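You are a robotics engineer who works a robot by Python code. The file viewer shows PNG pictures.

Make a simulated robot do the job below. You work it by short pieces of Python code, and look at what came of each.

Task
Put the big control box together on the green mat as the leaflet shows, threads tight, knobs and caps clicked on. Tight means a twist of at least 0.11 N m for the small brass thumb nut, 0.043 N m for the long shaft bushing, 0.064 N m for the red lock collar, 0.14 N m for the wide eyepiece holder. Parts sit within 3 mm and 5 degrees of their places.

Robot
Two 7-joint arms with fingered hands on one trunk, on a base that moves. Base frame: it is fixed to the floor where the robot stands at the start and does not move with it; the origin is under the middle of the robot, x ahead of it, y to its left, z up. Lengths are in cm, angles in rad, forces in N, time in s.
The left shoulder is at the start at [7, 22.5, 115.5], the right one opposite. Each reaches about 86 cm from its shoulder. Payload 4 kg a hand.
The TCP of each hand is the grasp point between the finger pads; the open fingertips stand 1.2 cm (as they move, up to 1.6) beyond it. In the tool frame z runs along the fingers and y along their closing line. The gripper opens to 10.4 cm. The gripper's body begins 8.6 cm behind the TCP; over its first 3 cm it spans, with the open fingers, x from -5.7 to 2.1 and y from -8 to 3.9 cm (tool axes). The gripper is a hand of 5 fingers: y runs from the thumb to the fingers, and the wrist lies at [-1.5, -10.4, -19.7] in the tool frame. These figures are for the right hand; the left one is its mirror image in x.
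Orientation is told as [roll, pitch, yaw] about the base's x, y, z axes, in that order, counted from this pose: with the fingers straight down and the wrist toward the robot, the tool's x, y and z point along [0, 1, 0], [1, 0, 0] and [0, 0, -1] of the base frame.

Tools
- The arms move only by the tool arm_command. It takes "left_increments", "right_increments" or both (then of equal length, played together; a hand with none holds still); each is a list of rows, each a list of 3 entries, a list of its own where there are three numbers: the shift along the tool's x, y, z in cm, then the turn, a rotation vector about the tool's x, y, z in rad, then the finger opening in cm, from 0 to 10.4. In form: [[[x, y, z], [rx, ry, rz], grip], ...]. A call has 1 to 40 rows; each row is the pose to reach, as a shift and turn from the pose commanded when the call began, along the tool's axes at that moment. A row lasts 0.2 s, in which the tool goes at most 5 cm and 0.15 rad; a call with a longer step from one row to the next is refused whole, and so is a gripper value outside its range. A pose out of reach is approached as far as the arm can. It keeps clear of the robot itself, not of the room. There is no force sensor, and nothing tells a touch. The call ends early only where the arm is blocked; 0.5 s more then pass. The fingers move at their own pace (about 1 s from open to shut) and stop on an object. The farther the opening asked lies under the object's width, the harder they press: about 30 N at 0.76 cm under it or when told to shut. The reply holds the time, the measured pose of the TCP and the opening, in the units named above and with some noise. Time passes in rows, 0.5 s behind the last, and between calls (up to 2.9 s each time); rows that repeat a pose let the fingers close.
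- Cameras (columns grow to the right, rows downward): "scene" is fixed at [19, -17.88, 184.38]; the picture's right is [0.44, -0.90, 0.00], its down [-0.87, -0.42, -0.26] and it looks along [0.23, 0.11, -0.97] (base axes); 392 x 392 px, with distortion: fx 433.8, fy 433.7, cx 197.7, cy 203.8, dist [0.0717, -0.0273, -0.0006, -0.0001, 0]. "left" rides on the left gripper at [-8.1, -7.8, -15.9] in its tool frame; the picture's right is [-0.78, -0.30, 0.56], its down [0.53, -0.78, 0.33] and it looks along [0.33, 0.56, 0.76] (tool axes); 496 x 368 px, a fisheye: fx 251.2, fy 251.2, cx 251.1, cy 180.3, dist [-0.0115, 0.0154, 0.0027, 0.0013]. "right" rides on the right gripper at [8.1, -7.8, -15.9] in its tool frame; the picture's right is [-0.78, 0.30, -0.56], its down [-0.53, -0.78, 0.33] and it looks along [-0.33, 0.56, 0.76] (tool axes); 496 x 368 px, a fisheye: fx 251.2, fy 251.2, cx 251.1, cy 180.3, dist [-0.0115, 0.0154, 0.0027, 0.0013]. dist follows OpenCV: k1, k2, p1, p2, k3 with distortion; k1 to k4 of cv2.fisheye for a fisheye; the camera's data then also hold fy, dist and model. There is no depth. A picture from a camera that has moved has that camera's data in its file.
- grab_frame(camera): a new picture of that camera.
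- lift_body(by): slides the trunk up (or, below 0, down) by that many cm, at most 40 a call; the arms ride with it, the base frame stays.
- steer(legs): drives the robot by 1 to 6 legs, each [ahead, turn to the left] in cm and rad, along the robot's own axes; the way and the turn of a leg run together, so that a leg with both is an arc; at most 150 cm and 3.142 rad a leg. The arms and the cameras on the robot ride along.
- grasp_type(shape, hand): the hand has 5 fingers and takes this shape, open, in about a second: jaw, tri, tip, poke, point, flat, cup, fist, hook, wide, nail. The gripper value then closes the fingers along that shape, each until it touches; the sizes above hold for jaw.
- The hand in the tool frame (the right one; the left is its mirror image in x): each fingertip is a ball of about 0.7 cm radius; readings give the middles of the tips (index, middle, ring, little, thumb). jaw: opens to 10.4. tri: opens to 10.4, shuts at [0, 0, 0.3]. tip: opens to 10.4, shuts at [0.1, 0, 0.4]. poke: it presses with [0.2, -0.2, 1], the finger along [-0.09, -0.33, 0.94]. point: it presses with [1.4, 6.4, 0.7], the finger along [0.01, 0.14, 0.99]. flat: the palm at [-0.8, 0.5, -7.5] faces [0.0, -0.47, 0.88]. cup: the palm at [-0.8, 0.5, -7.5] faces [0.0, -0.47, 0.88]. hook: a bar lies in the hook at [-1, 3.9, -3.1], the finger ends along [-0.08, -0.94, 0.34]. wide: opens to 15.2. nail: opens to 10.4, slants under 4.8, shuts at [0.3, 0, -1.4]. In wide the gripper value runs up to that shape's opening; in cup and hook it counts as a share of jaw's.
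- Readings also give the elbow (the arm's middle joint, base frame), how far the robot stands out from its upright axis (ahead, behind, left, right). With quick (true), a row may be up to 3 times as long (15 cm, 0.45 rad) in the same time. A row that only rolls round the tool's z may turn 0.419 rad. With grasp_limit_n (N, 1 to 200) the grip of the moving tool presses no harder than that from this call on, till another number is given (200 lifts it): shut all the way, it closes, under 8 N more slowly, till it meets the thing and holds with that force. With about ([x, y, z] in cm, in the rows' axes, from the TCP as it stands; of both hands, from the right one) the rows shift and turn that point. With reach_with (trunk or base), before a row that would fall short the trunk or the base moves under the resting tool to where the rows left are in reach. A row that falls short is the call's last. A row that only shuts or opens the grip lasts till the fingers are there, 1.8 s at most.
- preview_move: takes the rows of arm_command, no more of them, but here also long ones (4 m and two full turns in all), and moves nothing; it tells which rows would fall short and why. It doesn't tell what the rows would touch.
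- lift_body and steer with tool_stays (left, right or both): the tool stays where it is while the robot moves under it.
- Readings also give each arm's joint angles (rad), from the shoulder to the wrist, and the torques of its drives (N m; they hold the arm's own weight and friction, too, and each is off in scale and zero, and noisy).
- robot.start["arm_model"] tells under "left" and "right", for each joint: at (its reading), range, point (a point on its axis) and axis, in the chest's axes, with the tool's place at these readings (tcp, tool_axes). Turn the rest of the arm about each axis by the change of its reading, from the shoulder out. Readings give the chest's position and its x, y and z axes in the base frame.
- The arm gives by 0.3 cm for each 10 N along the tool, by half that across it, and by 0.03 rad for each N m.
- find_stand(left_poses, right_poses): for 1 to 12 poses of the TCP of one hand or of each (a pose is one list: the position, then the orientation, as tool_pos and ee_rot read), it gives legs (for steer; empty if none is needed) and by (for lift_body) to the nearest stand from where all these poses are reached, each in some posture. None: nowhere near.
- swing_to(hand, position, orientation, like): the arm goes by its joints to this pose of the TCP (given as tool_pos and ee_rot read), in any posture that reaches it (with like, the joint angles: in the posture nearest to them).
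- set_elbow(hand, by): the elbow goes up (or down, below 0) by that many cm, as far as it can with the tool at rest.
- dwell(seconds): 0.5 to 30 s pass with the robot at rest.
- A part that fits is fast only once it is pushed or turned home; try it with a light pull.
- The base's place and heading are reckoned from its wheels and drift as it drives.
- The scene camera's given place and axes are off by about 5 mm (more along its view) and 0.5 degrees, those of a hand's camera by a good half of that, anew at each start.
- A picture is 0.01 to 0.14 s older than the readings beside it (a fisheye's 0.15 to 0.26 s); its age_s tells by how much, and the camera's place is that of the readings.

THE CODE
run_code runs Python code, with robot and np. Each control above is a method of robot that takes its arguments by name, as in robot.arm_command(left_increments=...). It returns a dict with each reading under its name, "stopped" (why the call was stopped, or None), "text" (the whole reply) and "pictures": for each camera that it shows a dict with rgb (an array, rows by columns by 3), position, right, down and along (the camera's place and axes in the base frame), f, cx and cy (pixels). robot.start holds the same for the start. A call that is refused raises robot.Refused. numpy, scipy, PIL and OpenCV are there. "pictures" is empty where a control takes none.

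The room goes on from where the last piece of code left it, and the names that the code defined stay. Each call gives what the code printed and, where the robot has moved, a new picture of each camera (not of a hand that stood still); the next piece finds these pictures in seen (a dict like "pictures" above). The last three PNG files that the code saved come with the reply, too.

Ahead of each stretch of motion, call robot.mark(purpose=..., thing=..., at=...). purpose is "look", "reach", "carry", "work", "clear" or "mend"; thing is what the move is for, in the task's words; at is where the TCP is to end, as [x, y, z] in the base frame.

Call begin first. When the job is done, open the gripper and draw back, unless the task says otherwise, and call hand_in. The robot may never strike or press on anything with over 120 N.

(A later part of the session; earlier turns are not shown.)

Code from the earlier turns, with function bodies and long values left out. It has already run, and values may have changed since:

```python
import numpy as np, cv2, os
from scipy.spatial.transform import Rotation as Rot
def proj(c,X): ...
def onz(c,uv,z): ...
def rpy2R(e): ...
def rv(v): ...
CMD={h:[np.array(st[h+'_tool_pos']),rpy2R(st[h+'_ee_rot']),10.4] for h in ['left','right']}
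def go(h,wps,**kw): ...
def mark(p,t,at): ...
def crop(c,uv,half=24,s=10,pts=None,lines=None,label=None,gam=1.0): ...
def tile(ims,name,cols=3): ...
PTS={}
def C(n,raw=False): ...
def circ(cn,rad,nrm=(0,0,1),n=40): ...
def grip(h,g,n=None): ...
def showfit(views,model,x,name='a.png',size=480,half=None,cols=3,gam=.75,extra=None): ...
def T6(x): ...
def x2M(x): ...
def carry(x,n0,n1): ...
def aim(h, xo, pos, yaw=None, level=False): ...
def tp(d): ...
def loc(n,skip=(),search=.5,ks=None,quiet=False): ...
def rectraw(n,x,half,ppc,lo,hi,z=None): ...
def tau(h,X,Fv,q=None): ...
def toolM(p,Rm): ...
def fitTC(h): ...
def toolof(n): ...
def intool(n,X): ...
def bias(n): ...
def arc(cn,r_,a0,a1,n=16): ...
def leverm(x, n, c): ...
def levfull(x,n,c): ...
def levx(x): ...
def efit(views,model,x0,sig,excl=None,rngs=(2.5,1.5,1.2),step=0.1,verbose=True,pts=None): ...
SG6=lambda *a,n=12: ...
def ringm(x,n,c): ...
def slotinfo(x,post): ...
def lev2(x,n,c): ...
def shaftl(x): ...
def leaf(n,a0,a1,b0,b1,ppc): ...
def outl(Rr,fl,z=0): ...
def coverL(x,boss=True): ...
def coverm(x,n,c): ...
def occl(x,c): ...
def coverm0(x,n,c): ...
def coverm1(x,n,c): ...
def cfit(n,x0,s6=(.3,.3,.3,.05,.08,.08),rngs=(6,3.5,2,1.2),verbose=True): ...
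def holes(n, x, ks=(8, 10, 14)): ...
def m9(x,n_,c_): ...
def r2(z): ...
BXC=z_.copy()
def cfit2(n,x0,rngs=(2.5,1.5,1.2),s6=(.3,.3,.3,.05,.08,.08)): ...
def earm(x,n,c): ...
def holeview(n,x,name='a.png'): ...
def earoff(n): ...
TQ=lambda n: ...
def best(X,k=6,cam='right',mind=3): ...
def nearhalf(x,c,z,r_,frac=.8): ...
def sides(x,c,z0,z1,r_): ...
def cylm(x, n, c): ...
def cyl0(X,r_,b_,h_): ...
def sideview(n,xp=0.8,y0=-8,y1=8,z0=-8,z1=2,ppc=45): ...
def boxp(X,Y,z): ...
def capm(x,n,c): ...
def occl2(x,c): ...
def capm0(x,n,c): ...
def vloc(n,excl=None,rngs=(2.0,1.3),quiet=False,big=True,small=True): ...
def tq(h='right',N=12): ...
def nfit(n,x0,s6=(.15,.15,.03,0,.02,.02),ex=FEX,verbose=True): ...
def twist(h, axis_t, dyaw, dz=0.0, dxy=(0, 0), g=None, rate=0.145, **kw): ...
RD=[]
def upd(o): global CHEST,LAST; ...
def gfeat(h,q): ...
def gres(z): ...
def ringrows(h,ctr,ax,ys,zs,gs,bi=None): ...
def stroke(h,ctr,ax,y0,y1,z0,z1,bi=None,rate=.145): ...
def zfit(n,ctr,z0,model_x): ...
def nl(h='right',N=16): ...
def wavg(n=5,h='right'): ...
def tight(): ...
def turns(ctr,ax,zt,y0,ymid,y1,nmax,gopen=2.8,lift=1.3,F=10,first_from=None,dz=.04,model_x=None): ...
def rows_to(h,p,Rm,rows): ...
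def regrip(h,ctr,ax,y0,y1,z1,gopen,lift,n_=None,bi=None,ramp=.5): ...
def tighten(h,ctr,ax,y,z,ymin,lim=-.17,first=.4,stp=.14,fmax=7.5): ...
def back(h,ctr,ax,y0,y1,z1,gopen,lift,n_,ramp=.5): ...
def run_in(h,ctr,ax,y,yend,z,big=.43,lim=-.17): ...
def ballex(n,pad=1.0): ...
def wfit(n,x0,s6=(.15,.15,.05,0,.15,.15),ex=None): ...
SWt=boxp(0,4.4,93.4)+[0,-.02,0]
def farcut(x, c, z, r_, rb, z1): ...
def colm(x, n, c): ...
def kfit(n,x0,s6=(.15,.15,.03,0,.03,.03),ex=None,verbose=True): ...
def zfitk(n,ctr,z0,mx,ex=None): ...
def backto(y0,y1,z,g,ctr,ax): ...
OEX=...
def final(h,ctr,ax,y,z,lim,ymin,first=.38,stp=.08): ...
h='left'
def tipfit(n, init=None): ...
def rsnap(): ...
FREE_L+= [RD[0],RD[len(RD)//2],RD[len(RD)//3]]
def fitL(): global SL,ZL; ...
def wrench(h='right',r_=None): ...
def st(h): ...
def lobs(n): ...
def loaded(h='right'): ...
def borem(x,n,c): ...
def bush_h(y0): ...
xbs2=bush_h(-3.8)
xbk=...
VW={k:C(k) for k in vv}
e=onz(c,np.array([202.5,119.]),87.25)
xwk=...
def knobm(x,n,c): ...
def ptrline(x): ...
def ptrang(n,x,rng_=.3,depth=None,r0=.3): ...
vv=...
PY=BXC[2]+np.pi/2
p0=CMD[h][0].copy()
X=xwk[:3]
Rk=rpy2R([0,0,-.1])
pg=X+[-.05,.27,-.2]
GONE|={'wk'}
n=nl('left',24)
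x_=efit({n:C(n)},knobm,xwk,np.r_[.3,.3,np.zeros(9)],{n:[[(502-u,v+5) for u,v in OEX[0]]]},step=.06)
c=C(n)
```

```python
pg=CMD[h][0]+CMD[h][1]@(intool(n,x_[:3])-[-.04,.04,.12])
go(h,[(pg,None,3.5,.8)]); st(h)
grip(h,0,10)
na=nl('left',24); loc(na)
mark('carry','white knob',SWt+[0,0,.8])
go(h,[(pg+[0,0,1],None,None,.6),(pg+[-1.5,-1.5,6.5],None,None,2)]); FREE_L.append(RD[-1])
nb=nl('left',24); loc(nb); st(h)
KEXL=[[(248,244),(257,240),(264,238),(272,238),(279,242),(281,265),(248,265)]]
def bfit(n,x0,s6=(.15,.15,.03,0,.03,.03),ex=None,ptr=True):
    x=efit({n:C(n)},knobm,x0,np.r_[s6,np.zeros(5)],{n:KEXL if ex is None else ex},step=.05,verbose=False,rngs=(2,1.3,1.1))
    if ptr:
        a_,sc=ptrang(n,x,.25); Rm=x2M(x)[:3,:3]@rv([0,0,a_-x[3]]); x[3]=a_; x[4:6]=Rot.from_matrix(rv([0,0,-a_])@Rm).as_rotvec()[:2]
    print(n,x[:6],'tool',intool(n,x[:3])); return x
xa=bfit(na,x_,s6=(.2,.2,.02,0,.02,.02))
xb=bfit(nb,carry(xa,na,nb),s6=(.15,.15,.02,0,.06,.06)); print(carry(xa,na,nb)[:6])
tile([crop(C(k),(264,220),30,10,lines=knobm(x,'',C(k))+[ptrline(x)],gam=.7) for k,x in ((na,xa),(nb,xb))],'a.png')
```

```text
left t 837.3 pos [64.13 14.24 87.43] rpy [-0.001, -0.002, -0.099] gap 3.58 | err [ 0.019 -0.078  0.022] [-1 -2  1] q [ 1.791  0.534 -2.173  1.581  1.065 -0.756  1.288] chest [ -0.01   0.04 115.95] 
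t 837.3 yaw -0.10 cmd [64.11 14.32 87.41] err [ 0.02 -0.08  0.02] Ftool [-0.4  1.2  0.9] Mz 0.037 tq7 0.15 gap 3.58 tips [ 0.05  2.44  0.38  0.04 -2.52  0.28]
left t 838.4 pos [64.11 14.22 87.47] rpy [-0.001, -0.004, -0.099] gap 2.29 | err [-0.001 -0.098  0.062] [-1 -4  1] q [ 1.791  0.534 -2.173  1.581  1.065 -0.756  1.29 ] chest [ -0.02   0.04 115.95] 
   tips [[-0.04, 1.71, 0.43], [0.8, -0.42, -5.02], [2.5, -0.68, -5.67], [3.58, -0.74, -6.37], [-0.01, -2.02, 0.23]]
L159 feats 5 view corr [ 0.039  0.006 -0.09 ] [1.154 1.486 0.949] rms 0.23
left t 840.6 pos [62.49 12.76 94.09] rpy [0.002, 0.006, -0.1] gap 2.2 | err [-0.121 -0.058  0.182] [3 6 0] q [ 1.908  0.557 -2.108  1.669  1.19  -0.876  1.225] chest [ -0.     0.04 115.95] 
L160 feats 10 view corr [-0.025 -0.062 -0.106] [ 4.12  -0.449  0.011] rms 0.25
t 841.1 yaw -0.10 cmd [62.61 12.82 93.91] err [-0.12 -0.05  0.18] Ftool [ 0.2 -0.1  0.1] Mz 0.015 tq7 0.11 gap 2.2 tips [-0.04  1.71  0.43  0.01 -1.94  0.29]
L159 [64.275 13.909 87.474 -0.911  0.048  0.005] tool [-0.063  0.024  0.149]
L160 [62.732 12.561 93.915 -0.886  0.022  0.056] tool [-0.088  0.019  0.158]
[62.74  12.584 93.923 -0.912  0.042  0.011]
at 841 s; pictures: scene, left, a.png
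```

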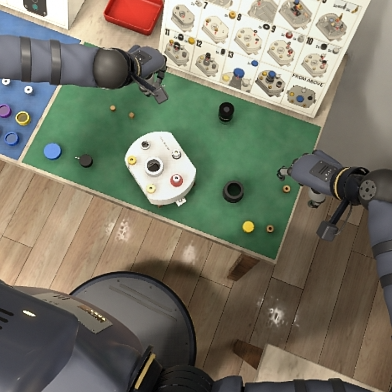

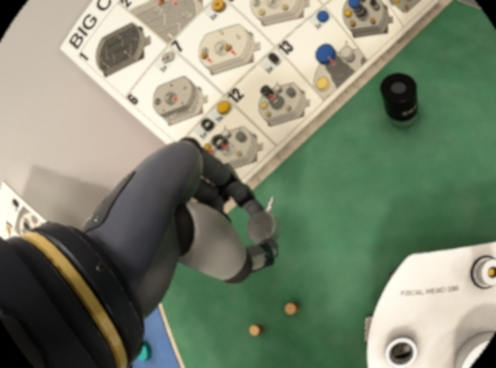

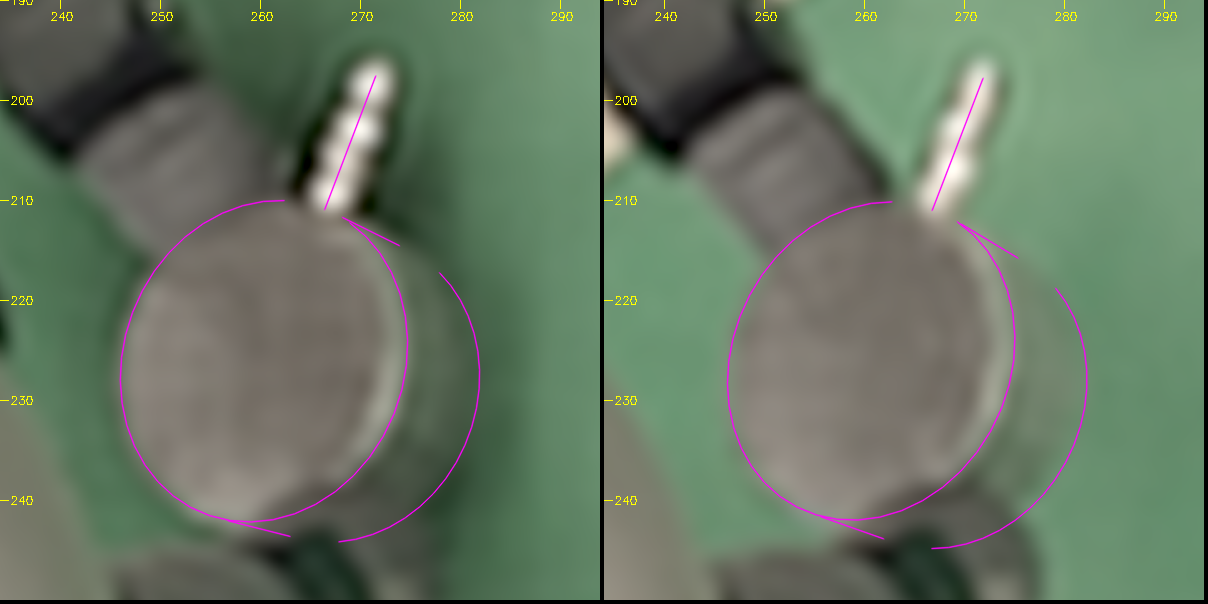

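```python
xa=bfit(na,np.r_[xa[:4],0,0,xa[6:]],s6=(.2,.2,.02,0,0,0))
xk=carry(xa,na,nb); nk=nb
NW=np.r_[.5*(xbs2[:2]+SWt[:2]),93.81]
pt,Rt=aim(h,xk,NW+[0,0,1.3+.8],PY)
go(h,[(pt+[2.5,2.5,1.5],[0,0,.22],None,3),(pt,Rt,None,1.3)])
n=nl('left',24); loc(n); vloc(n); st(h); xp=carry(xk,nk,n)
x_=bfit(n,xp,s6=(.15,.15,.02,0,0,0)); print(T6(x_)([0,0,-1.3])-NW,T6(xp)([0,0,-1.3])-NW,x_[3]-PY,xp[3]-PY)
k=rsnap(); loc(k,quiet=True); vloc(k,quiet=True); c=C(n); c2=C(k); L_=[(circ(NW,.78),1),(circ(np.r_[NW[:2],92.25],1.08),1)]
print(ptrang(k,x_,.2))
tile([crop(c,(268,222),30,11,lines=knobm(x_,'',c)+L_+[ptrline(x_)],gam=.7),crop(c2,proj(c2,NW+[0,0,.8]),22,15,lines=knobm(x_,'',c2)+L_+[ptrline(x_)],gam=.8)],'a.png')
```

```text
L159 [64.241 13.892 87.5   -0.905  0.     0.   ] tool [-0.084 -0.008  0.123]
left t 843.2 pos [50.33  1.21 96.11] rpy [-0.002, 0.001, 0.276] gap 2.19 | err [ 0.005 -0.005  0.241] [-2  0 -2] q [ 1.99   0.225 -2.007  1.922  1.232 -1.363  2.026] chest [ -0.01   0.06 115.95] 
L161 feats 12 view corr [ 0.018  0.013 -0.069] [ 0.123 -0.301  0.076] rms 0.21
L161 vloc 315 12 [ 0.025  0.006 -0.208] [-1.706 -1.04   0.531] rms 0.27
t 843.7 yaw 0.28 cmd [50.32  1.21 95.87] err [ 0.01 -0.01  0.23] Ftool [-0.2  0.2  0.5] Mz -0.037 tq7 0.07 gap 2.19 tips [-0.04  1.71  0.43  0.01 -1.94  0.29]
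L161 [50.524  0.878 96.077 -0.495 -0.005  0.005] tool [-0.114 -0.025  0.127]
[ 0.011 -0.141  0.967] [ 0.019 -0.108  0.971] 0.03286143350965387 -0.0011385664903463821
(np.float64(-0.5030443176094512), np.float32(54.645985))
at 844 s; pictures: scene, left, a.png
```

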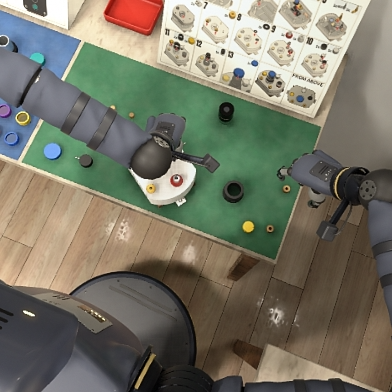

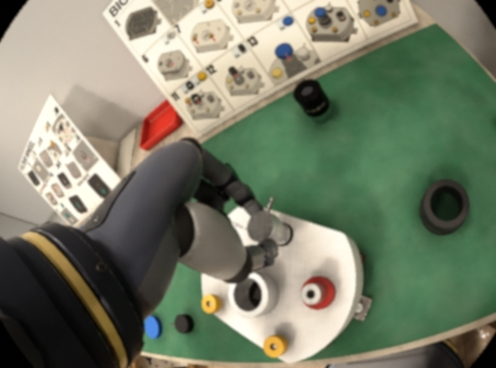

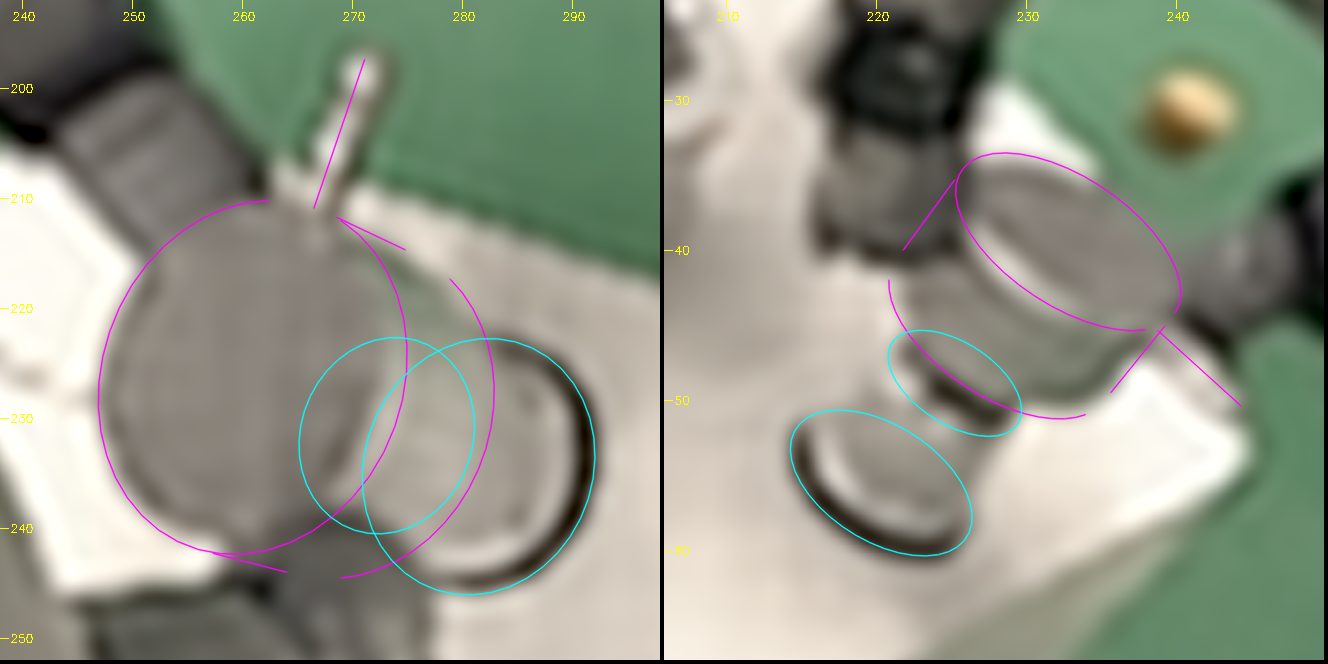

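```python
c=C('L161'); 
tile([crop(c,(248,184),184,2.6,label='L161'),crop(c,proj(c,np.array(x_[:3]))+[0,10],60,8,lines=knobm(x_,'L161',c)+[ptrline(x_),circ(NW,.79)])],'a.png',2)
```

```text
at 844 s; pictures: a.png
```

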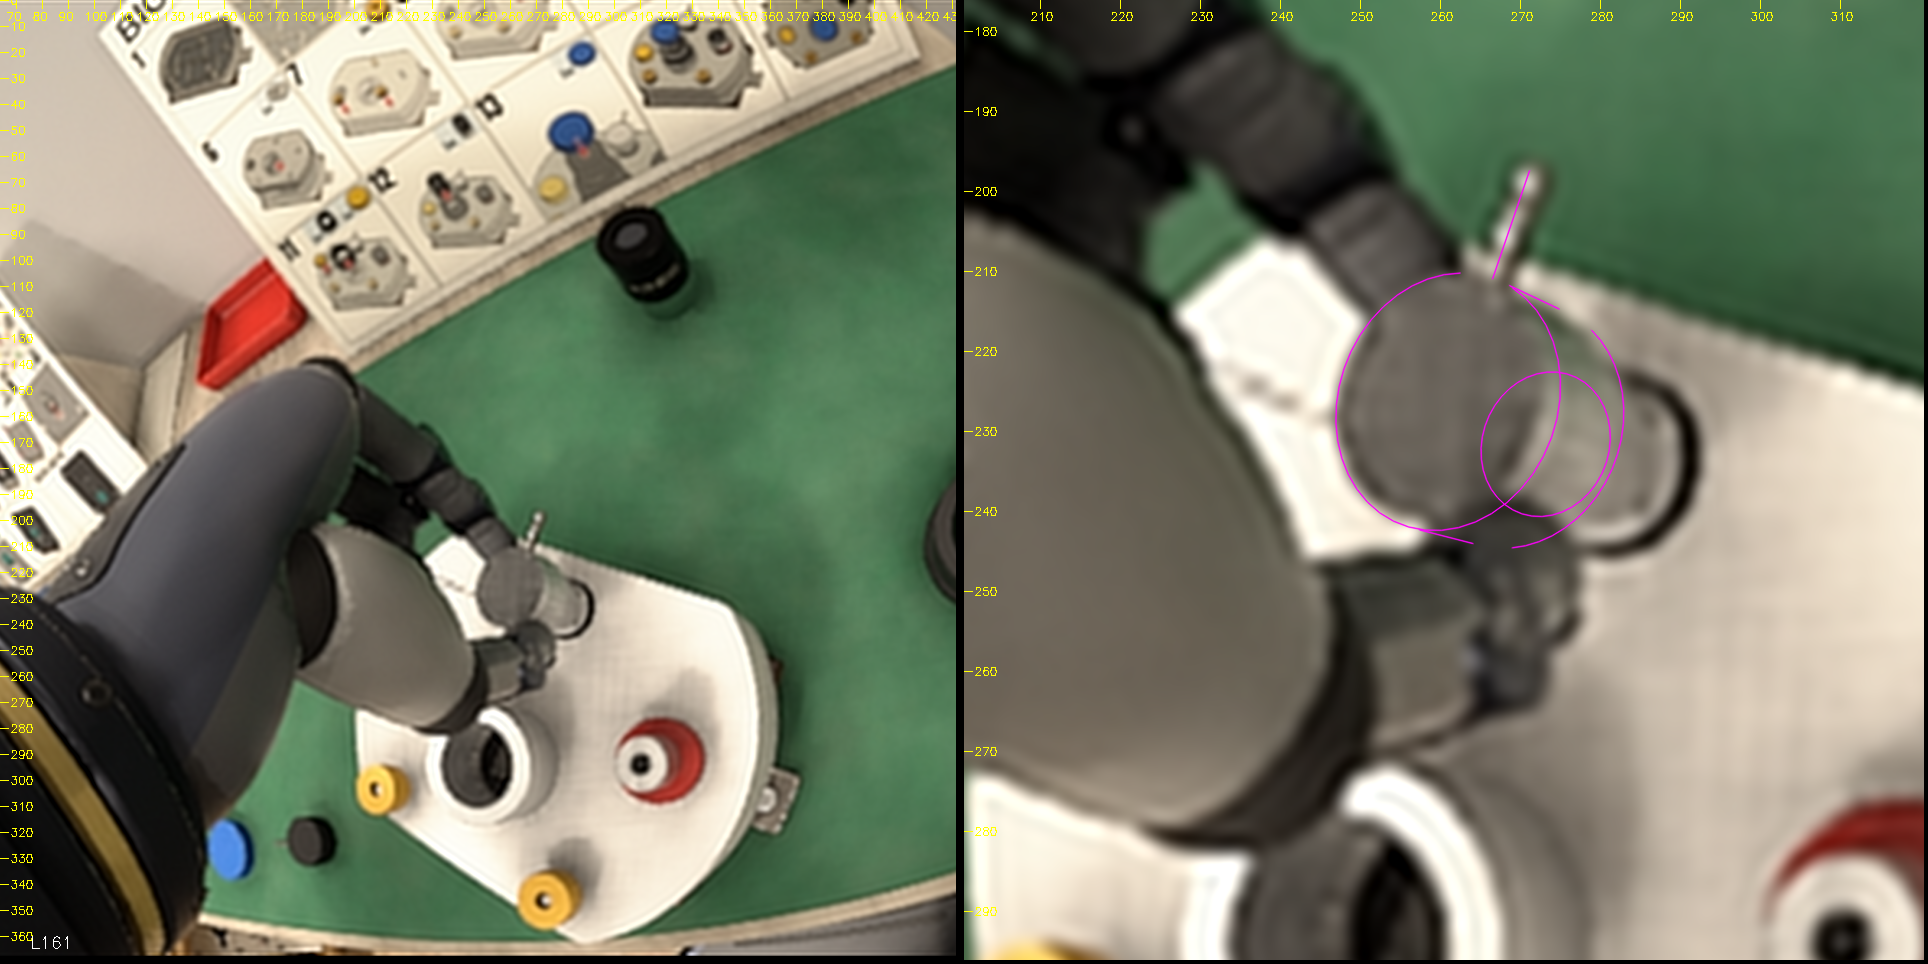

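```python
h='left'
xo=x_.copy(); xo[:3]=[50.525,0.91,96.08]; xo[3]=-0.51
pt,Rt=aim(h,xo,np.r_[NW[:2],96.08-0.82],PY)
mark('carry','white knob',pt)
go(h,[(pt+[0,0,.4],Rt,None),(pt,Rt,None,.2)])
n=nl(h,20); loc(n); vloc(n); st(h); W0=wavg(3,h)
xp=carry(xk,nk,n); x_=bfit(n,xp); print(xp[:6]); print('bottom',T6(x_)([0,0,-x_[7]])-NW, T6(xp)([0,0,-x_[7]])-NW)
k=rsnap(); loc(k); vloc(k)
ims=[]
for m,hf in((n,40),(k,22)):
    c=C(m); cn=proj(c,NW+[0,0,.5]); ims+=[crop(c,cn,hf,240/hf,label=m,gam=.8),crop(c,cn,hf,240/hf,lines=knobm(x_,m,c)+[ptrline(x_),(circ(NW,.79),1)],gam=.8)]
tile(ims,'a.png',2)
```

```text
left t 845.2 pos [50.39  1.19 95.3 ] rpy [-0.002, 0.0, 0.261] gap 2.2 | err [ 0.08  -0.135  0.251] [-2 -1  1] q [ 1.972  0.227 -2.019  1.93   1.204 -1.351  2.032] chest [ -0.06  -0.11 115.82] 
L162 feats 12 view corr [ 0.026 -0.023 -0.058] [ 1.701  1.002 -0.95 ] rms 0.19
L162 vloc 309 12 [ 0.068 -0.045 -0.123] [ 0.456  0.07  -1.5  ] rms 0.24
t 845.7 yaw 0.26 cmd [50.31  1.32 95.05] err [ 0.07 -0.12  0.25] Ftool [ 0.7 -0.   2.1] Mz -0.027 tq7 0.03 gap 2.2 tips [-0.04  1.71  0.43  0.01 -1.94  0.29]
W [-0.419  0.342 -2.172 -0.001 -0.006 -0.012] sd [0.192 0.083 0.432 0.005 0.013 0.032]
L162 [50.45   0.997 95.199 -0.526  0.008 -0.034] tool [-0.092  0.021  0.129]
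[50.419  0.997 95.205 -0.544 -0.004  0.004]
bottom [-0.011 -0.033  0.068] [-0.093 -0.021  0.073]
R162r feats 13 view corr [0.002 0.011 0.016] [-0.507  0.188 -0.572] rms 0.1
R162r vloc 427 13 [0.035 0.008 0.013] [-0.268 -0.532 -0.149] rms 0.29
at 847 s; pictures: scene, left, a.png
```

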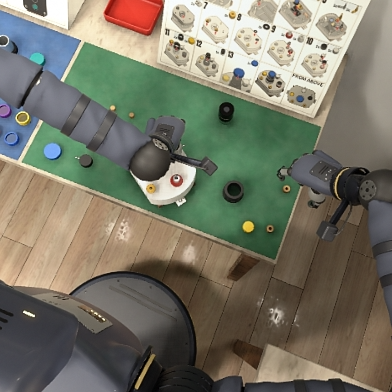

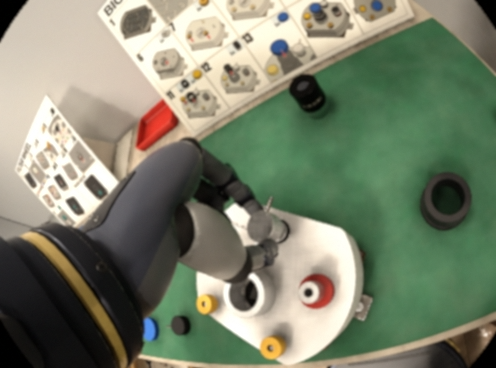

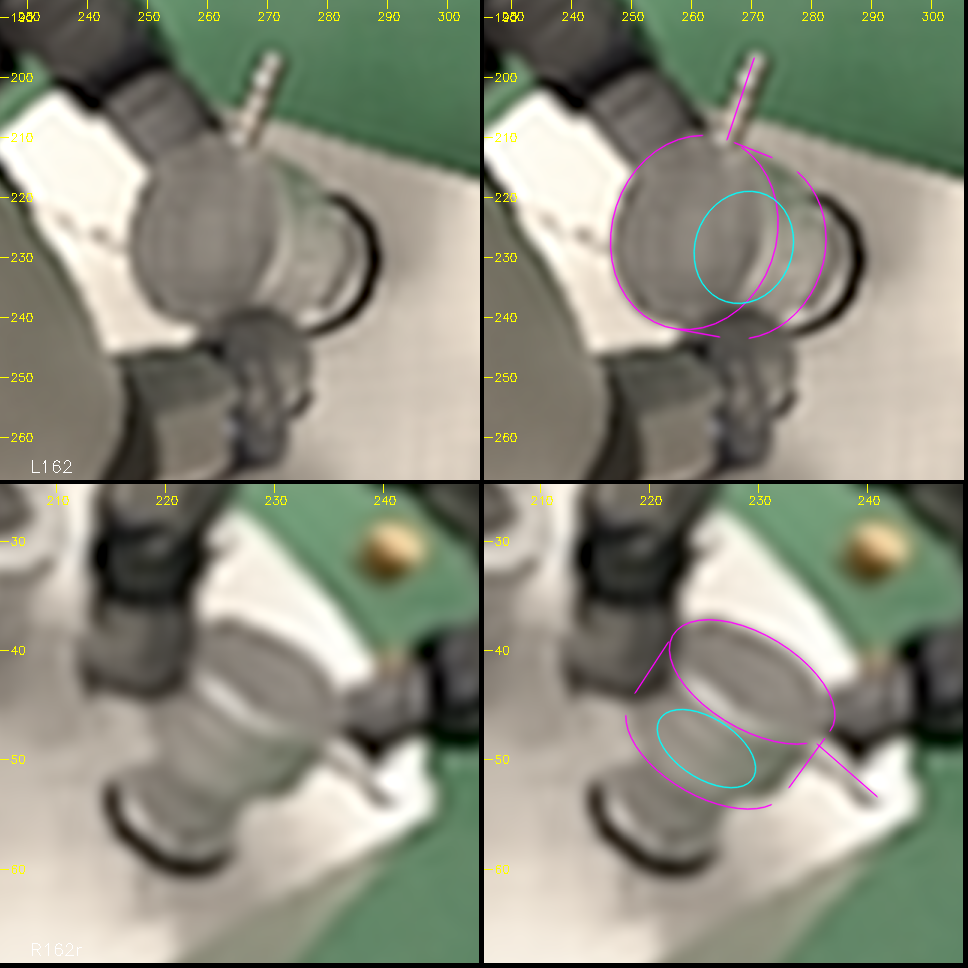

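```python
print(type(RD),len(RD))
for r_ in (RD[-14:] if isinstance(RD,list) else list(RD.values())[-14:]):
    print(r_['time_s'],r_['left_tool_pos'],np.round(wrench('left',r_),2))
```

```text
<class 'list'> 379
835.9 [63.93, 14.11, 89.82] [ 1.47 -0.36 -1.02  0.   -0.    0.04]
836.4 [63.93, 14.12, 89.85] [ 1.31 -0.74 -1.34  0.04 -0.01  0.01]
837.3 [64.13, 14.24, 87.43] [ 1.15 -0.54 -0.85  0.    0.01  0.04]
838.4 [64.11, 14.22, 87.47] [ 0.52 -0.26 -0.44 -0.    0.   -0.01]
838.9 [64.11, 14.22, 87.46] [-0.39 -0.12  0.79  0.03 -0.    0.06]
840.6 [62.49, 12.76, 94.09] [-0.63  0.25  1.3  -0.03  0.03 -0.06]
841.1 [62.49, 12.77, 94.09] [-0.11  0.18 -0.12 -0.    0.    0.02]
843.2 [50.33, 1.21, 96.11] [-0.29  0.12 -0.09 -0.01 -0.05  0.05]
843.7 [50.33, 1.2, 96.1] [ 0.3  -0.14 -0.5   0.02 -0.01 -0.04]
845.2 [50.39, 1.19, 95.3] [-0.02  0.42 -2.48 -0.01 -0.02  0.03]
845.7 [50.38, 1.2, 95.3] [-0.23  0.7  -2.12 -0.    0.01 -0.03]
846.2 [50.38, 1.21, 95.3] [-0.63  0.45 -1.72 -0.01  0.   -0.01]
846.7 [50.38, 1.21, 95.3] [-0.46  0.25 -2.05  0.01  0.   -0.05]
847.2 [50.38, 1.21, 95.3] [-0.17  0.32 -2.75 -0.   -0.02  0.03]
at 847 s; pictures: none, as the robot has not moved
```

```python
p0,R0,_=CMD[h]
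mark('work','white knob',p0+[0,0,-1.2])
go(h,[(p0+[0.03,0.0,-.3],R0,None,.1)]); st(h); wavg(2,h)
n=nl(h,20); loc(n); vloc(n)
xp=carry(xk,nk,n); x_=bfit(n,xp); print(xp[:6]); print('bottom',T6(x_)([0,0,-x_[7]])-NW, T6(xp)([0,0,-x_[7]])-NW)
k=rsnap(); loc(k); vloc(k)
def two(n,k,cen,model,x,extra=[],hf=(40,22)):
    ims=[]
    for m,f_ in zip((n,k),hf):
        c=C(m); cn=proj(c,np.array(cen)); ims+=[crop(c,cn,f_,240/f_,label=m,gam=.8),crop(c,cn,f_,240/f_,lines=model(x,m,c)+extra,gam=.8)]
    tile(ims,'a.png',2)
two(n,k,NW+[0,0,.5],knobm,x_,[ptrline(x_),(circ(NW,.79),1)])
```

```text
left t 848.4 pos [50.38  1.23 94.9 ] rpy [-0.002, 0.002, 0.261] gap 2.19 | err [ 0.04  -0.095  0.151] [-2  1  1] q [ 1.965  0.225 -2.023  1.927  1.197 -1.347  2.033] chest [ -0.05  -0.12 115.81] 
t 848.4 yaw 0.26 cmd [50.34  1.32 94.75] err [ 0.04 -0.09  0.15] Ftool [ 0.4  0.4 -0.2] Mz -0.030 tq7 0.07 gap 2.19 tips [-0.03  1.63  0.39  0.01 -1.94  0.29]
W [-0.226  0.378  0.874 -0.005 -0.011  0.015] sd [0.113 0.179 0.336 0.003 0.007 0.048]
L163 feats 12 view corr [ 0.014 -0.008 -0.081] [ 1.793 -0.542 -0.139] rms 0.21
L163 vloc 300 12 [ 0.001 -0.012 -0.216] [ 0.018 -0.961  1.079] rms 0.24
L163 [50.597  1.012 94.82  -0.497 -0.109  0.056] tool [-0.089  0.063  0.134]
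[50.526  0.998 94.831 -0.543 -0.004  0.005]
bottom [-0.042 -0.096 -0.302] [ 0.012 -0.019 -0.302]
R163r feats 13 view corr [0.001 0.007 0.012] [-0.479  0.263 -0.438] rms 0.1
R163r vloc 420 13 [0.038 0.012 0.008] [-0.109 -0.495 -0.027] rms 0.33
at 850 s; pictures: scene, left, a.png
```

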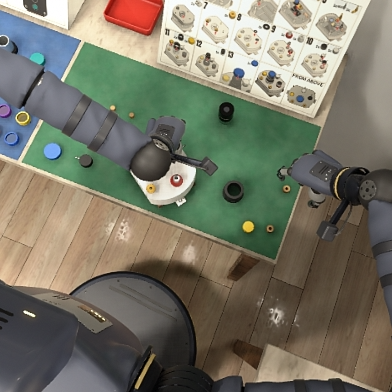

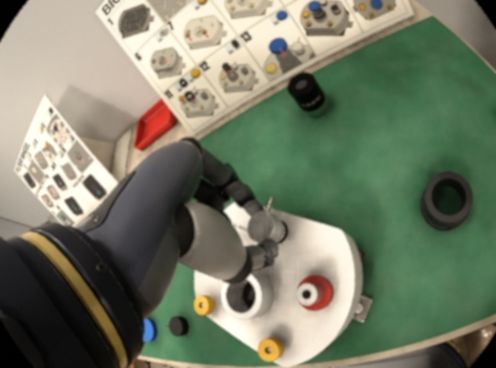

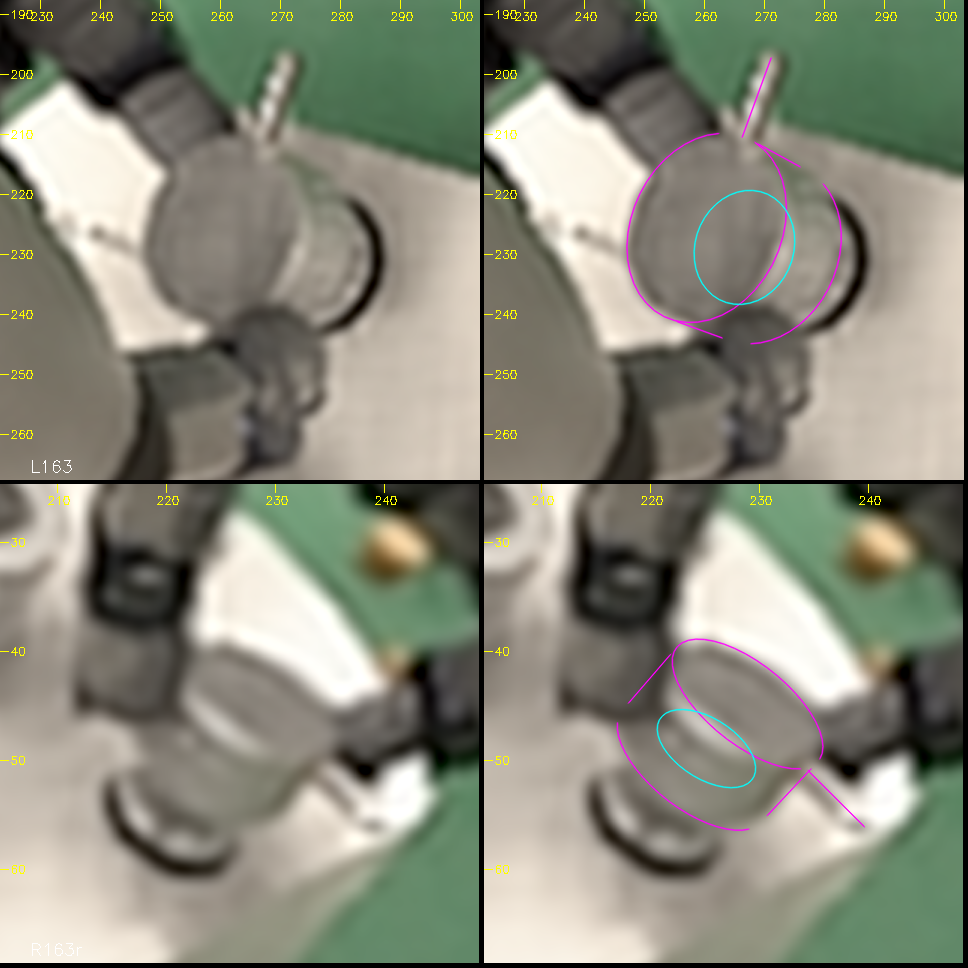

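```python
p0,R0,_=CMD[h]
go(h,[(p0+[0,0.0,-.45],R0,None,.12)],grasp_limit_n=18); st(h); wavg(2,h)
n=nl(h,20); loc(n); vloc(n)
xp=carry(xk,nk,n); x_=bfit(n,xp,s6=(.15,.15,.1,0,.01,.01)); print(xp[:6]); print('bottom',T6(x_)([0,0,-x_[7]])-NW, T6(xp)([0,0,-x_[7]])-NW)
k=rsnap(); loc(k); vloc(k)
two(n,k,NW+[0,0,.2],knobm,x_,[ptrline(x_),(circ(NW,.79),1)])
```

```text
left t 851.0 pos [50.28  1.29 94.41] rpy [-0.002, 0.002, 0.261] gap 2.03 | err [-0.06  -0.035  0.111] [-2  1  1] q [ 1.957  0.223 -2.028  1.929  1.187 -1.347  2.042] chest [ -0.04  -0.1  115.81] 
t 851.0 yaw 0.26 cmd [50.34  1.32 94.3 ] err [-0.06 -0.03  0.11] Ftool [-0.2  0.5  1.4] Mz 0.063 tq7 0.15 gap 2.03 tips [-0.03  1.63  0.39  0.06 -1.81  0.19]
W [-0.288 -0.003 -0.167 -0.007 -0.008 -0.   ] sd [0.039 0.05  0.003 0.006 0.003 0.003]
L164 feats 11 view corr [ 0.03   0.014 -0.049] [-0.598  0.706 -0.637] rms 0.17
L164 vloc 292 11 [ 0.017  0.021 -0.121] [-1.413  0.548  0.121] rms 0.25
L164 [50.583  1.032 94.168 -0.477 -0.012  0.019] tool [-0.102  0.123  0.336]
[50.453  1.016 94.381 -0.543 -0.004  0.006]
bottom [ 0.048  0.013 -0.963] [-0.061 -0.001 -0.751]
R164r feats 13 view corr [0.006 0.009 0.014] [-0.423  0.383 -0.445] rms 0.11
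R164r vloc 419 13 [0.047 0.01  0.014] [-0.165 -0.369 -0.116] rms 0.3
at 852 s; pictures: scene, left, a.png
```

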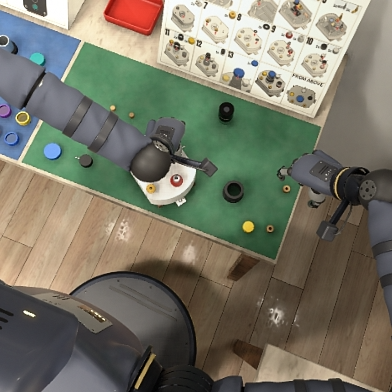

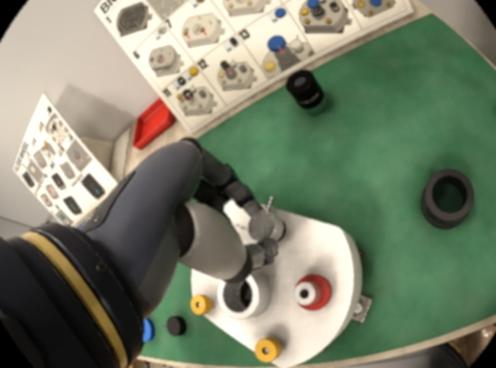

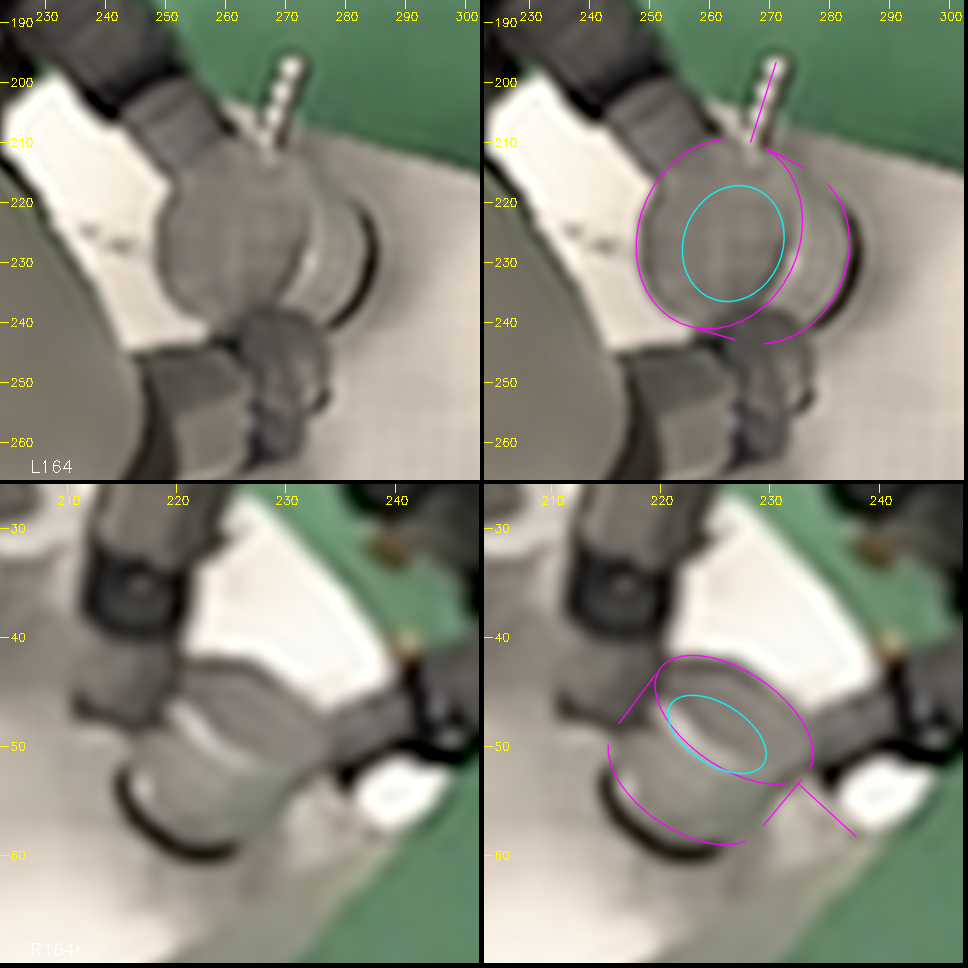

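```python
def ptr_about(n,cen,z,r0=1.55,r1=2.3,a0=PY,rng=.3):
    x=np.array([cen[0],cen[1],z,a0,0,0,r0-.3,1.3,0,0,r1+.1]); return ptrang(n,x,rng)
for m,z in(('L162',95.2),('R162r',95.2),('L163',94.8),('R163r',94.8),('L164',94.3),('R164r',94.3)):
    print(m,[np.round(ptr_about(m,NW,z-d)[0],3) for d in (0,.1,.2,.3,.4)],ptr_about(m,NW,z-.1)[1].round(1))
print(tp({'L163':(271.3,197.5),'R163r':(239.3,56.0)}),tp({'L162':(271,197.3),'R162r':(240.5,53.5)}))
for m,uv in(('L163',(271.3,197.5)),('L164',(271,197.3))):
    for z in (94.2,94.4,94.7): 
        q=onz(C(m),np.array(uv),z); print(m,z,q,np.arctan2(*(q-NW)[1::-1]),np.linalg.norm((q-NW)[:2]))
```

```text
L162 [np.float64(-0.56), np.float64(-0.524), np.float64(-0.492), np.float64(-0.456), np.float64(-0.424)] 165.0
R162r [np.float64(-0.512), np.float64(-0.632), np.float64(-0.56), np.float64(-0.476), np.float64(-0.4)] 66.5
L163 [np.float64(-0.548), np.float64(-0.516), np.float64(-0.484), np.float64(-0.448), np.float64(-0.416)] 177.8
R163r [np.float64(-0.544), np.float64(-0.68), np.float64(-0.608), np.float64(-0.52), np.float64(-0.436)] 82.2
L164 [np.float64(-0.54), np.float64(-0.508), np.float64(-0.476), np.float64(-0.44), np.float64(-0.408)] 185.6
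R164r [np.float64(-0.476), np.float64(-0.588), np.float64(-0.828), np.float64(-0.828), np.float64(-0.828)] 18.0
(array([52.656, -0.186, 94.598]), np.float64(0.2)) (array([52.501, -0.254, 95.156]), np.float64(0.1))
L163 94.2 [52.852  0.028 94.2  ] -0.3986947783599866 2.5469666910809394
L163 94.4 [52.76  -0.073 94.4  ] -0.4500826846542408 2.5044754418975597
L163 94.7 [52.622 -0.224 94.7  ] -0.5301466708496468 2.4536418404572435
L164 94.2 [52.595 -0.157 94.2  ] -0.5114729159614604 2.396479769205053
L164 94.4 [52.503 -0.258 94.4  ] -0.5678294607572222 2.3692016651095344
L164 94.7 [52.364 -0.41  94.7  ] -0.6543649477204531 2.3427577912596083
at 852 s; pictures: none, as the robot has not moved
```

```python
p0,R0,_=CMD[h]
go(h,[(p0+[0,0.0,-.5],R0,None,.12)]); st(h); wavg(2,h)
n=nl(h,20); loc(n); vloc(n)
xp=carry(xk,nk,n); x0=xp.copy(); x0[:2]=NW[:2]; x0[4:6]=0; x0[2]=94.1; x0[3]=PY
k=rsnap(); loc(k); vloc(k)
x_=efit({n:C(n),k:C(k)},knobm,x0,np.r_[.04,.04,.2,0,.005,.005,np.zeros(5)],{n:KEXL},step=.05,rngs=(2,1.3,1.1)); print(xp[:6])
two(n,k,NW+[0,0,.2],knobm,x_,[ptrline(x_),(circ(NW,.79),1)])
```

```text
left t 853.6 pos [50.37  1.15 94.13] rpy [-0.004, 0.0, 0.261] gap 2.01 | err [ 0.03  -0.175  0.331] [-4 -1  1] q [ 1.95   0.222 -2.03   1.927  1.178 -1.347  2.047] chest [ -0.1   -0.09 115.82] 
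t 853.6 yaw 0.26 cmd [50.34  1.32 93.8 ] err [ 0.03 -0.17  0.33] Ftool [-0.5  0.5  6.1] Mz 0.014 tq7 0.06 gap 2.01 tips [-0.03  1.63  0.39  0.14 -1.76  0.13]
W [ 0.217 -0.427 -5.418  0.009 -0.011 -0.051] sd [0.135 0.032 0.207 0.003 0.003 0.021]
L165 feats 11 view corr [ 0.031 -0.024 -0.038] [ 0.985  1.215 -0.946] rms 0.19
L165 vloc 288 11 [ 0.082 -0.075 -0.078] [-0.634  0.127 -1.652] rms 0.25
R165r feats 14 view corr [-0.005 -0.036  0.005] [ 1.205  0.342 -0.009] rms 0.14
R165r vloc 411 14 [ 0.018 -0.067 -0.037] [ 0.919 -0.596  1.02 ] rms 0.29
fit [50.586  1.037 94.078 -0.528  0.011  0.001  1.286  1.322  0.1    0.001  2.424] 
  sd [0.008 0.012 0.016 0.    0.004 0.005 0.    0.    0.    0.    0.   ] rms 0.63 n 361
[50.48   0.982 94.158 -0.542 -0.003  0.002]
at 855 s; pictures: scene, a.png
```

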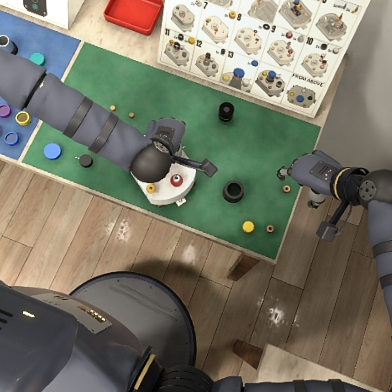

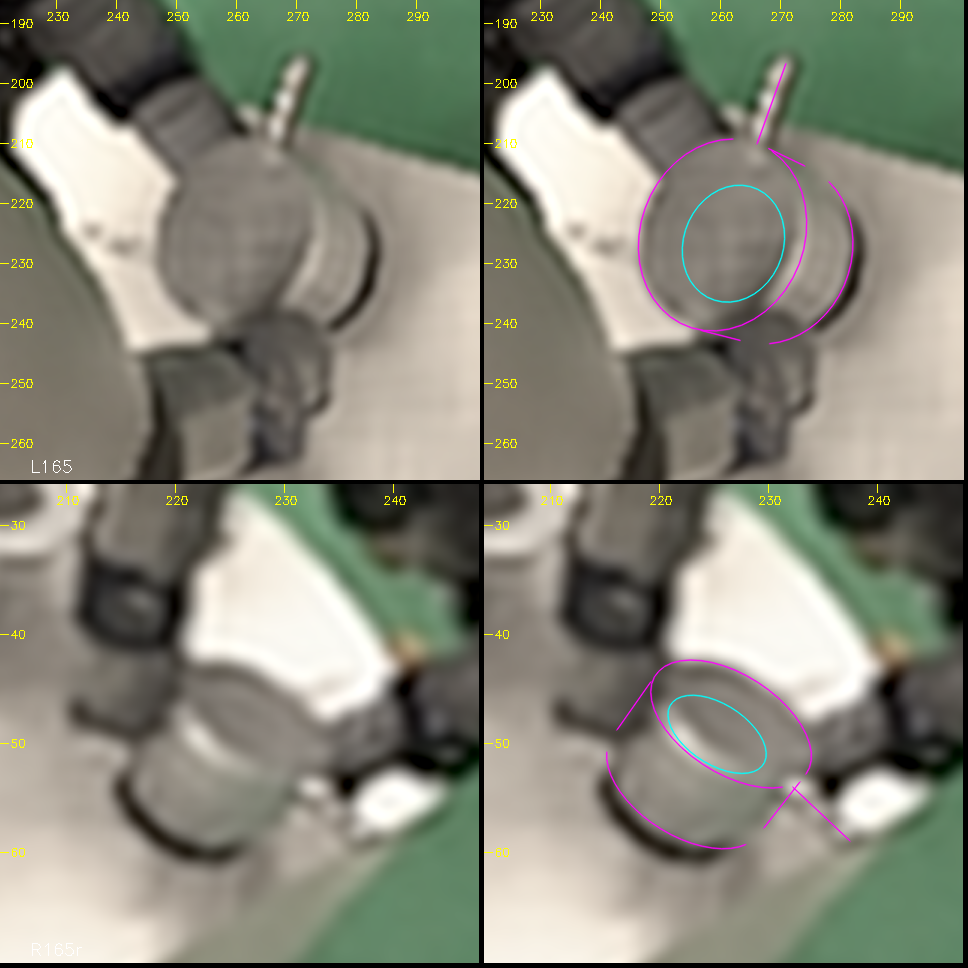

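```python
p0,R0,_=CMD[h]
go(h,[(p0+[0,0.0,-.5],R0,None,.15)],grasp_limit_n=22); st(h); wavg(2,h)
n=nl(h,20); loc(n); vloc(n)
xp=carry(xk,nk,n)
k=rsnap(); loc(k); vloc(k)
x2=efit({n:C(n),k:C(k)},knobm,x_,np.r_[.04,.04,.2,0,.005,.005,np.zeros(5)],{n:KEXL},step=.05,rngs=(2,1.3,1.1)); print(xp[:6])
ims=[]
for m in('R164r','R165r',k):
    c=C(m); ims.append(crop(c,proj(c,NW),18,13,label=m,gam=.8,lines=[(circ(np.r_[NW[:2],92.76],1.29),1)]))
for m in('L164','L165',n):
    c=C(m); ims.append(crop(c,proj(c,NW),36,6.5,label=m,gam=.8))
tile(ims,'a.png',3)
```

```text
left t 856.0 pos [50.34  1.2  94.  ] rpy [-0.008, -0.007, 0.264] gap 2.02 | err [-0.    -0.125  0.701] [-6 -9  4] q [ 1.957  0.215 -2.044  1.925  1.176 -1.335  2.058] chest [ -0.18   0.12 115.86] 
t 856.0 yaw 0.26 cmd [50.34  1.32 93.3 ] err [-0.   -0.12  0.7 ] Ftool [-2.4 -0.3 13.5] Mz 0.030 tq7 0.08 gap 2.02 tips [-0.1   1.63  0.41 -0.03 -1.78  0.19]
W [ -0.457  -2.167 -12.001   0.007  -0.019  -0.024] sd [0.079 0.097 0.471 0.005 0.009 0.04 ]
L166 feats 11 view corr [ 0.015 -0.009 -0.07 ] [ 1.412  0.059 -1.326] rms 0.2
L166 vloc 285 11 [ 0.026 -0.005 -0.171] [ 0.199 -0.462 -1.117] rms 0.24
R166r feats 13 view corr [ 0.066 -0.02   0.101] [-0.872  1.976 -0.439] rms 0.14
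R166r vloc 419 13 [ 0.129 -0.021  0.115] [-0.395  0.923  0.229] rms 0.33
fit [50.63   0.918 94.08  -0.528  0.009  0.003  1.286  1.322  0.1    0.001  2.424] 
  sd [0.008 0.012 0.017 0.    0.004 0.005 0.    0.    0.    0.    0.   ] rms 0.68 n 370
[50.509  0.925 94.033 -0.542 -0.002 -0.002]
at 857 s; pictures: scene, a.png
```

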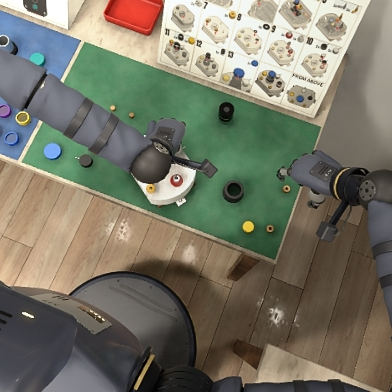

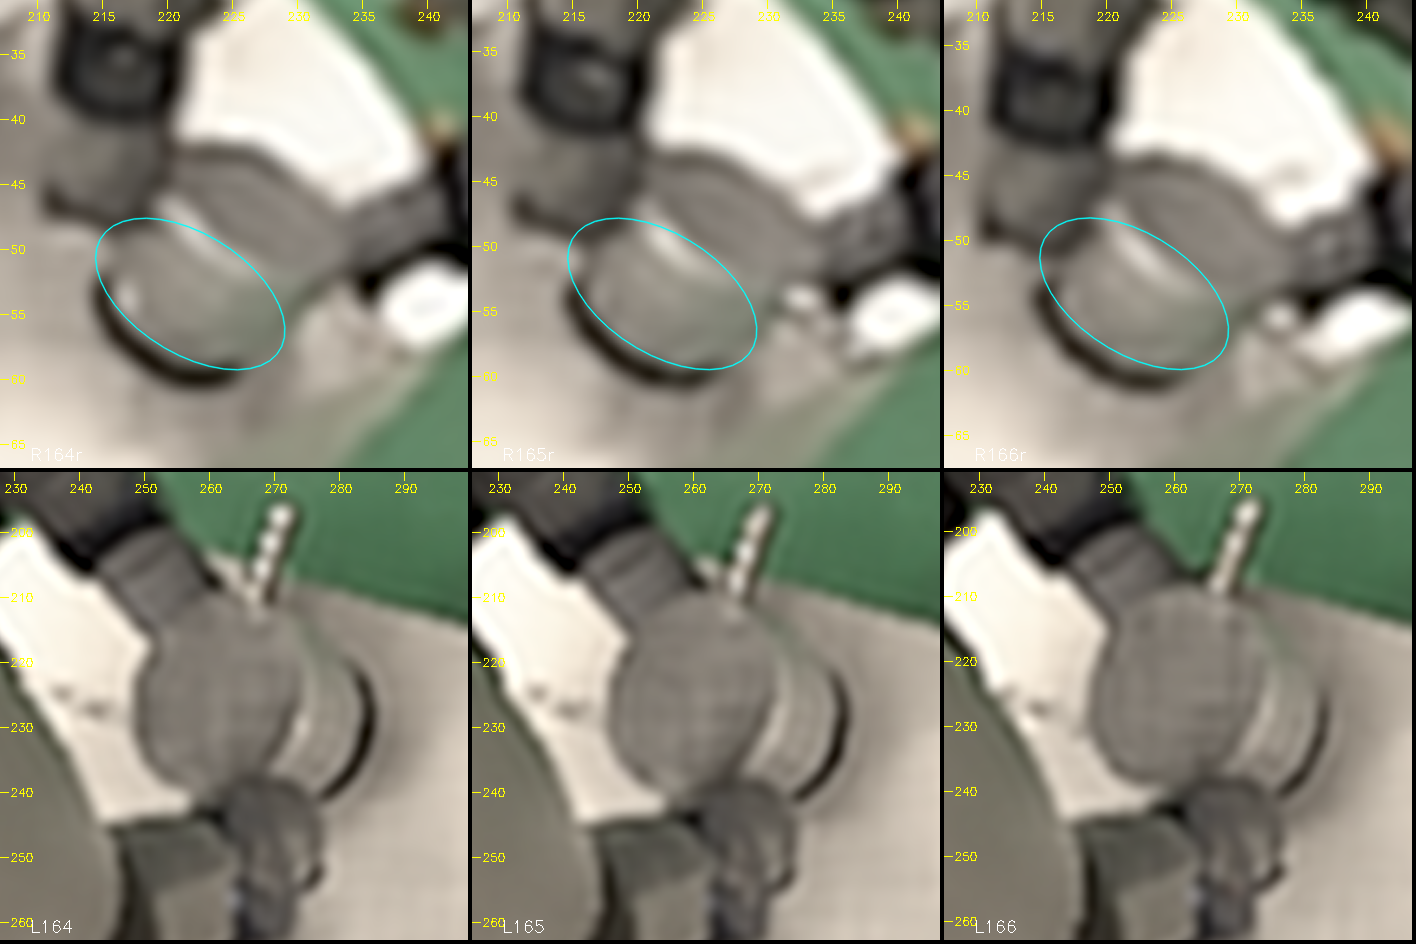

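```python
p0,R0,_=CMD[h]
go(h,[([p0[0],p0[1]-.03,94.15],R0,None,.22)]); st(h); wavg(3,h)
n=nl(h,20); loc(n); vloc(n)
xp=carry(xk,nk,n)
k=rsnap(); loc(k); vloc(k)
x2=efit({n:C(n),k:C(k)},knobm,x_,np.r_[.04,.04,.2,0,.005,.005,np.zeros(5)],{n:KEXL},step=.05,rngs=(2,1.3,1.1)); print(xp[:6])
ims=[]
for m in('R165r','R166r',k):
    c=C(m); ims.append(crop(c,proj(c,NW),18,13,label=m,gam=.8,lines=[(circ(np.r_[NW[:2],92.76],1.29),1)]))
for m in('L165','L166',n):
    c=C(m); ims.append(crop(c,proj(c,NW),36,6.5,label=m,gam=.8))
tile(ims,'a.png',3)
```

```text
left t 858.4 pos [50.33  1.21 94.25] rpy [-0.001, 0.001, 0.262] gap 2.01 | err [-0.01  -0.085  0.1  ] [-1  1  2] q [ 1.962  0.218 -2.039  1.925  1.189 -1.337  2.047] chest [  0.06   0.02 115.91] 
t 858.4 yaw 0.26 cmd [50.34  1.29 94.15] err [-0.01 -0.08  0.1 ] Ftool [ 0.1 -1.  -0. ] Mz -0.057 tq7 0.04 gap 2.01 tips [-0.21  1.67  0.33 -0.14 -1.85  0.29]
W [-0.331 -1.155 -0.998 -0.012 -0.009 -0.006] sd [0.46  0.211 0.932 0.016 0.011 0.029]
L167 feats 11 view corr [ 0.019  0.012 -0.067] [ 0.721 -0.666  0.447] rms 0.18
L167 vloc 288 11 [-0.016  0.036 -0.165] [-0.025 -0.736  2.142] rms 0.25
R167r feats 13 view corr [ 0.017  0.004 -0.013] [-1.563  2.572  0.639] rms 0.1
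R167r vloc 410 13 [ 0.059 -0.006 -0.034] [-1.437  1.586  1.269] rms 0.32
fit [50.621  0.895 94.136 -0.528  0.008  0.001  1.286  1.322  0.1    0.001  2.424] 
  sd [0.008 0.011 0.016 0.    0.004 0.005 0.    0.    0.    0.    0.   ] rms 0.71 n 353
[50.525  1.02  94.213 -0.543 -0.003  0.005]
at 860 s; pictures: scene, a.png
```

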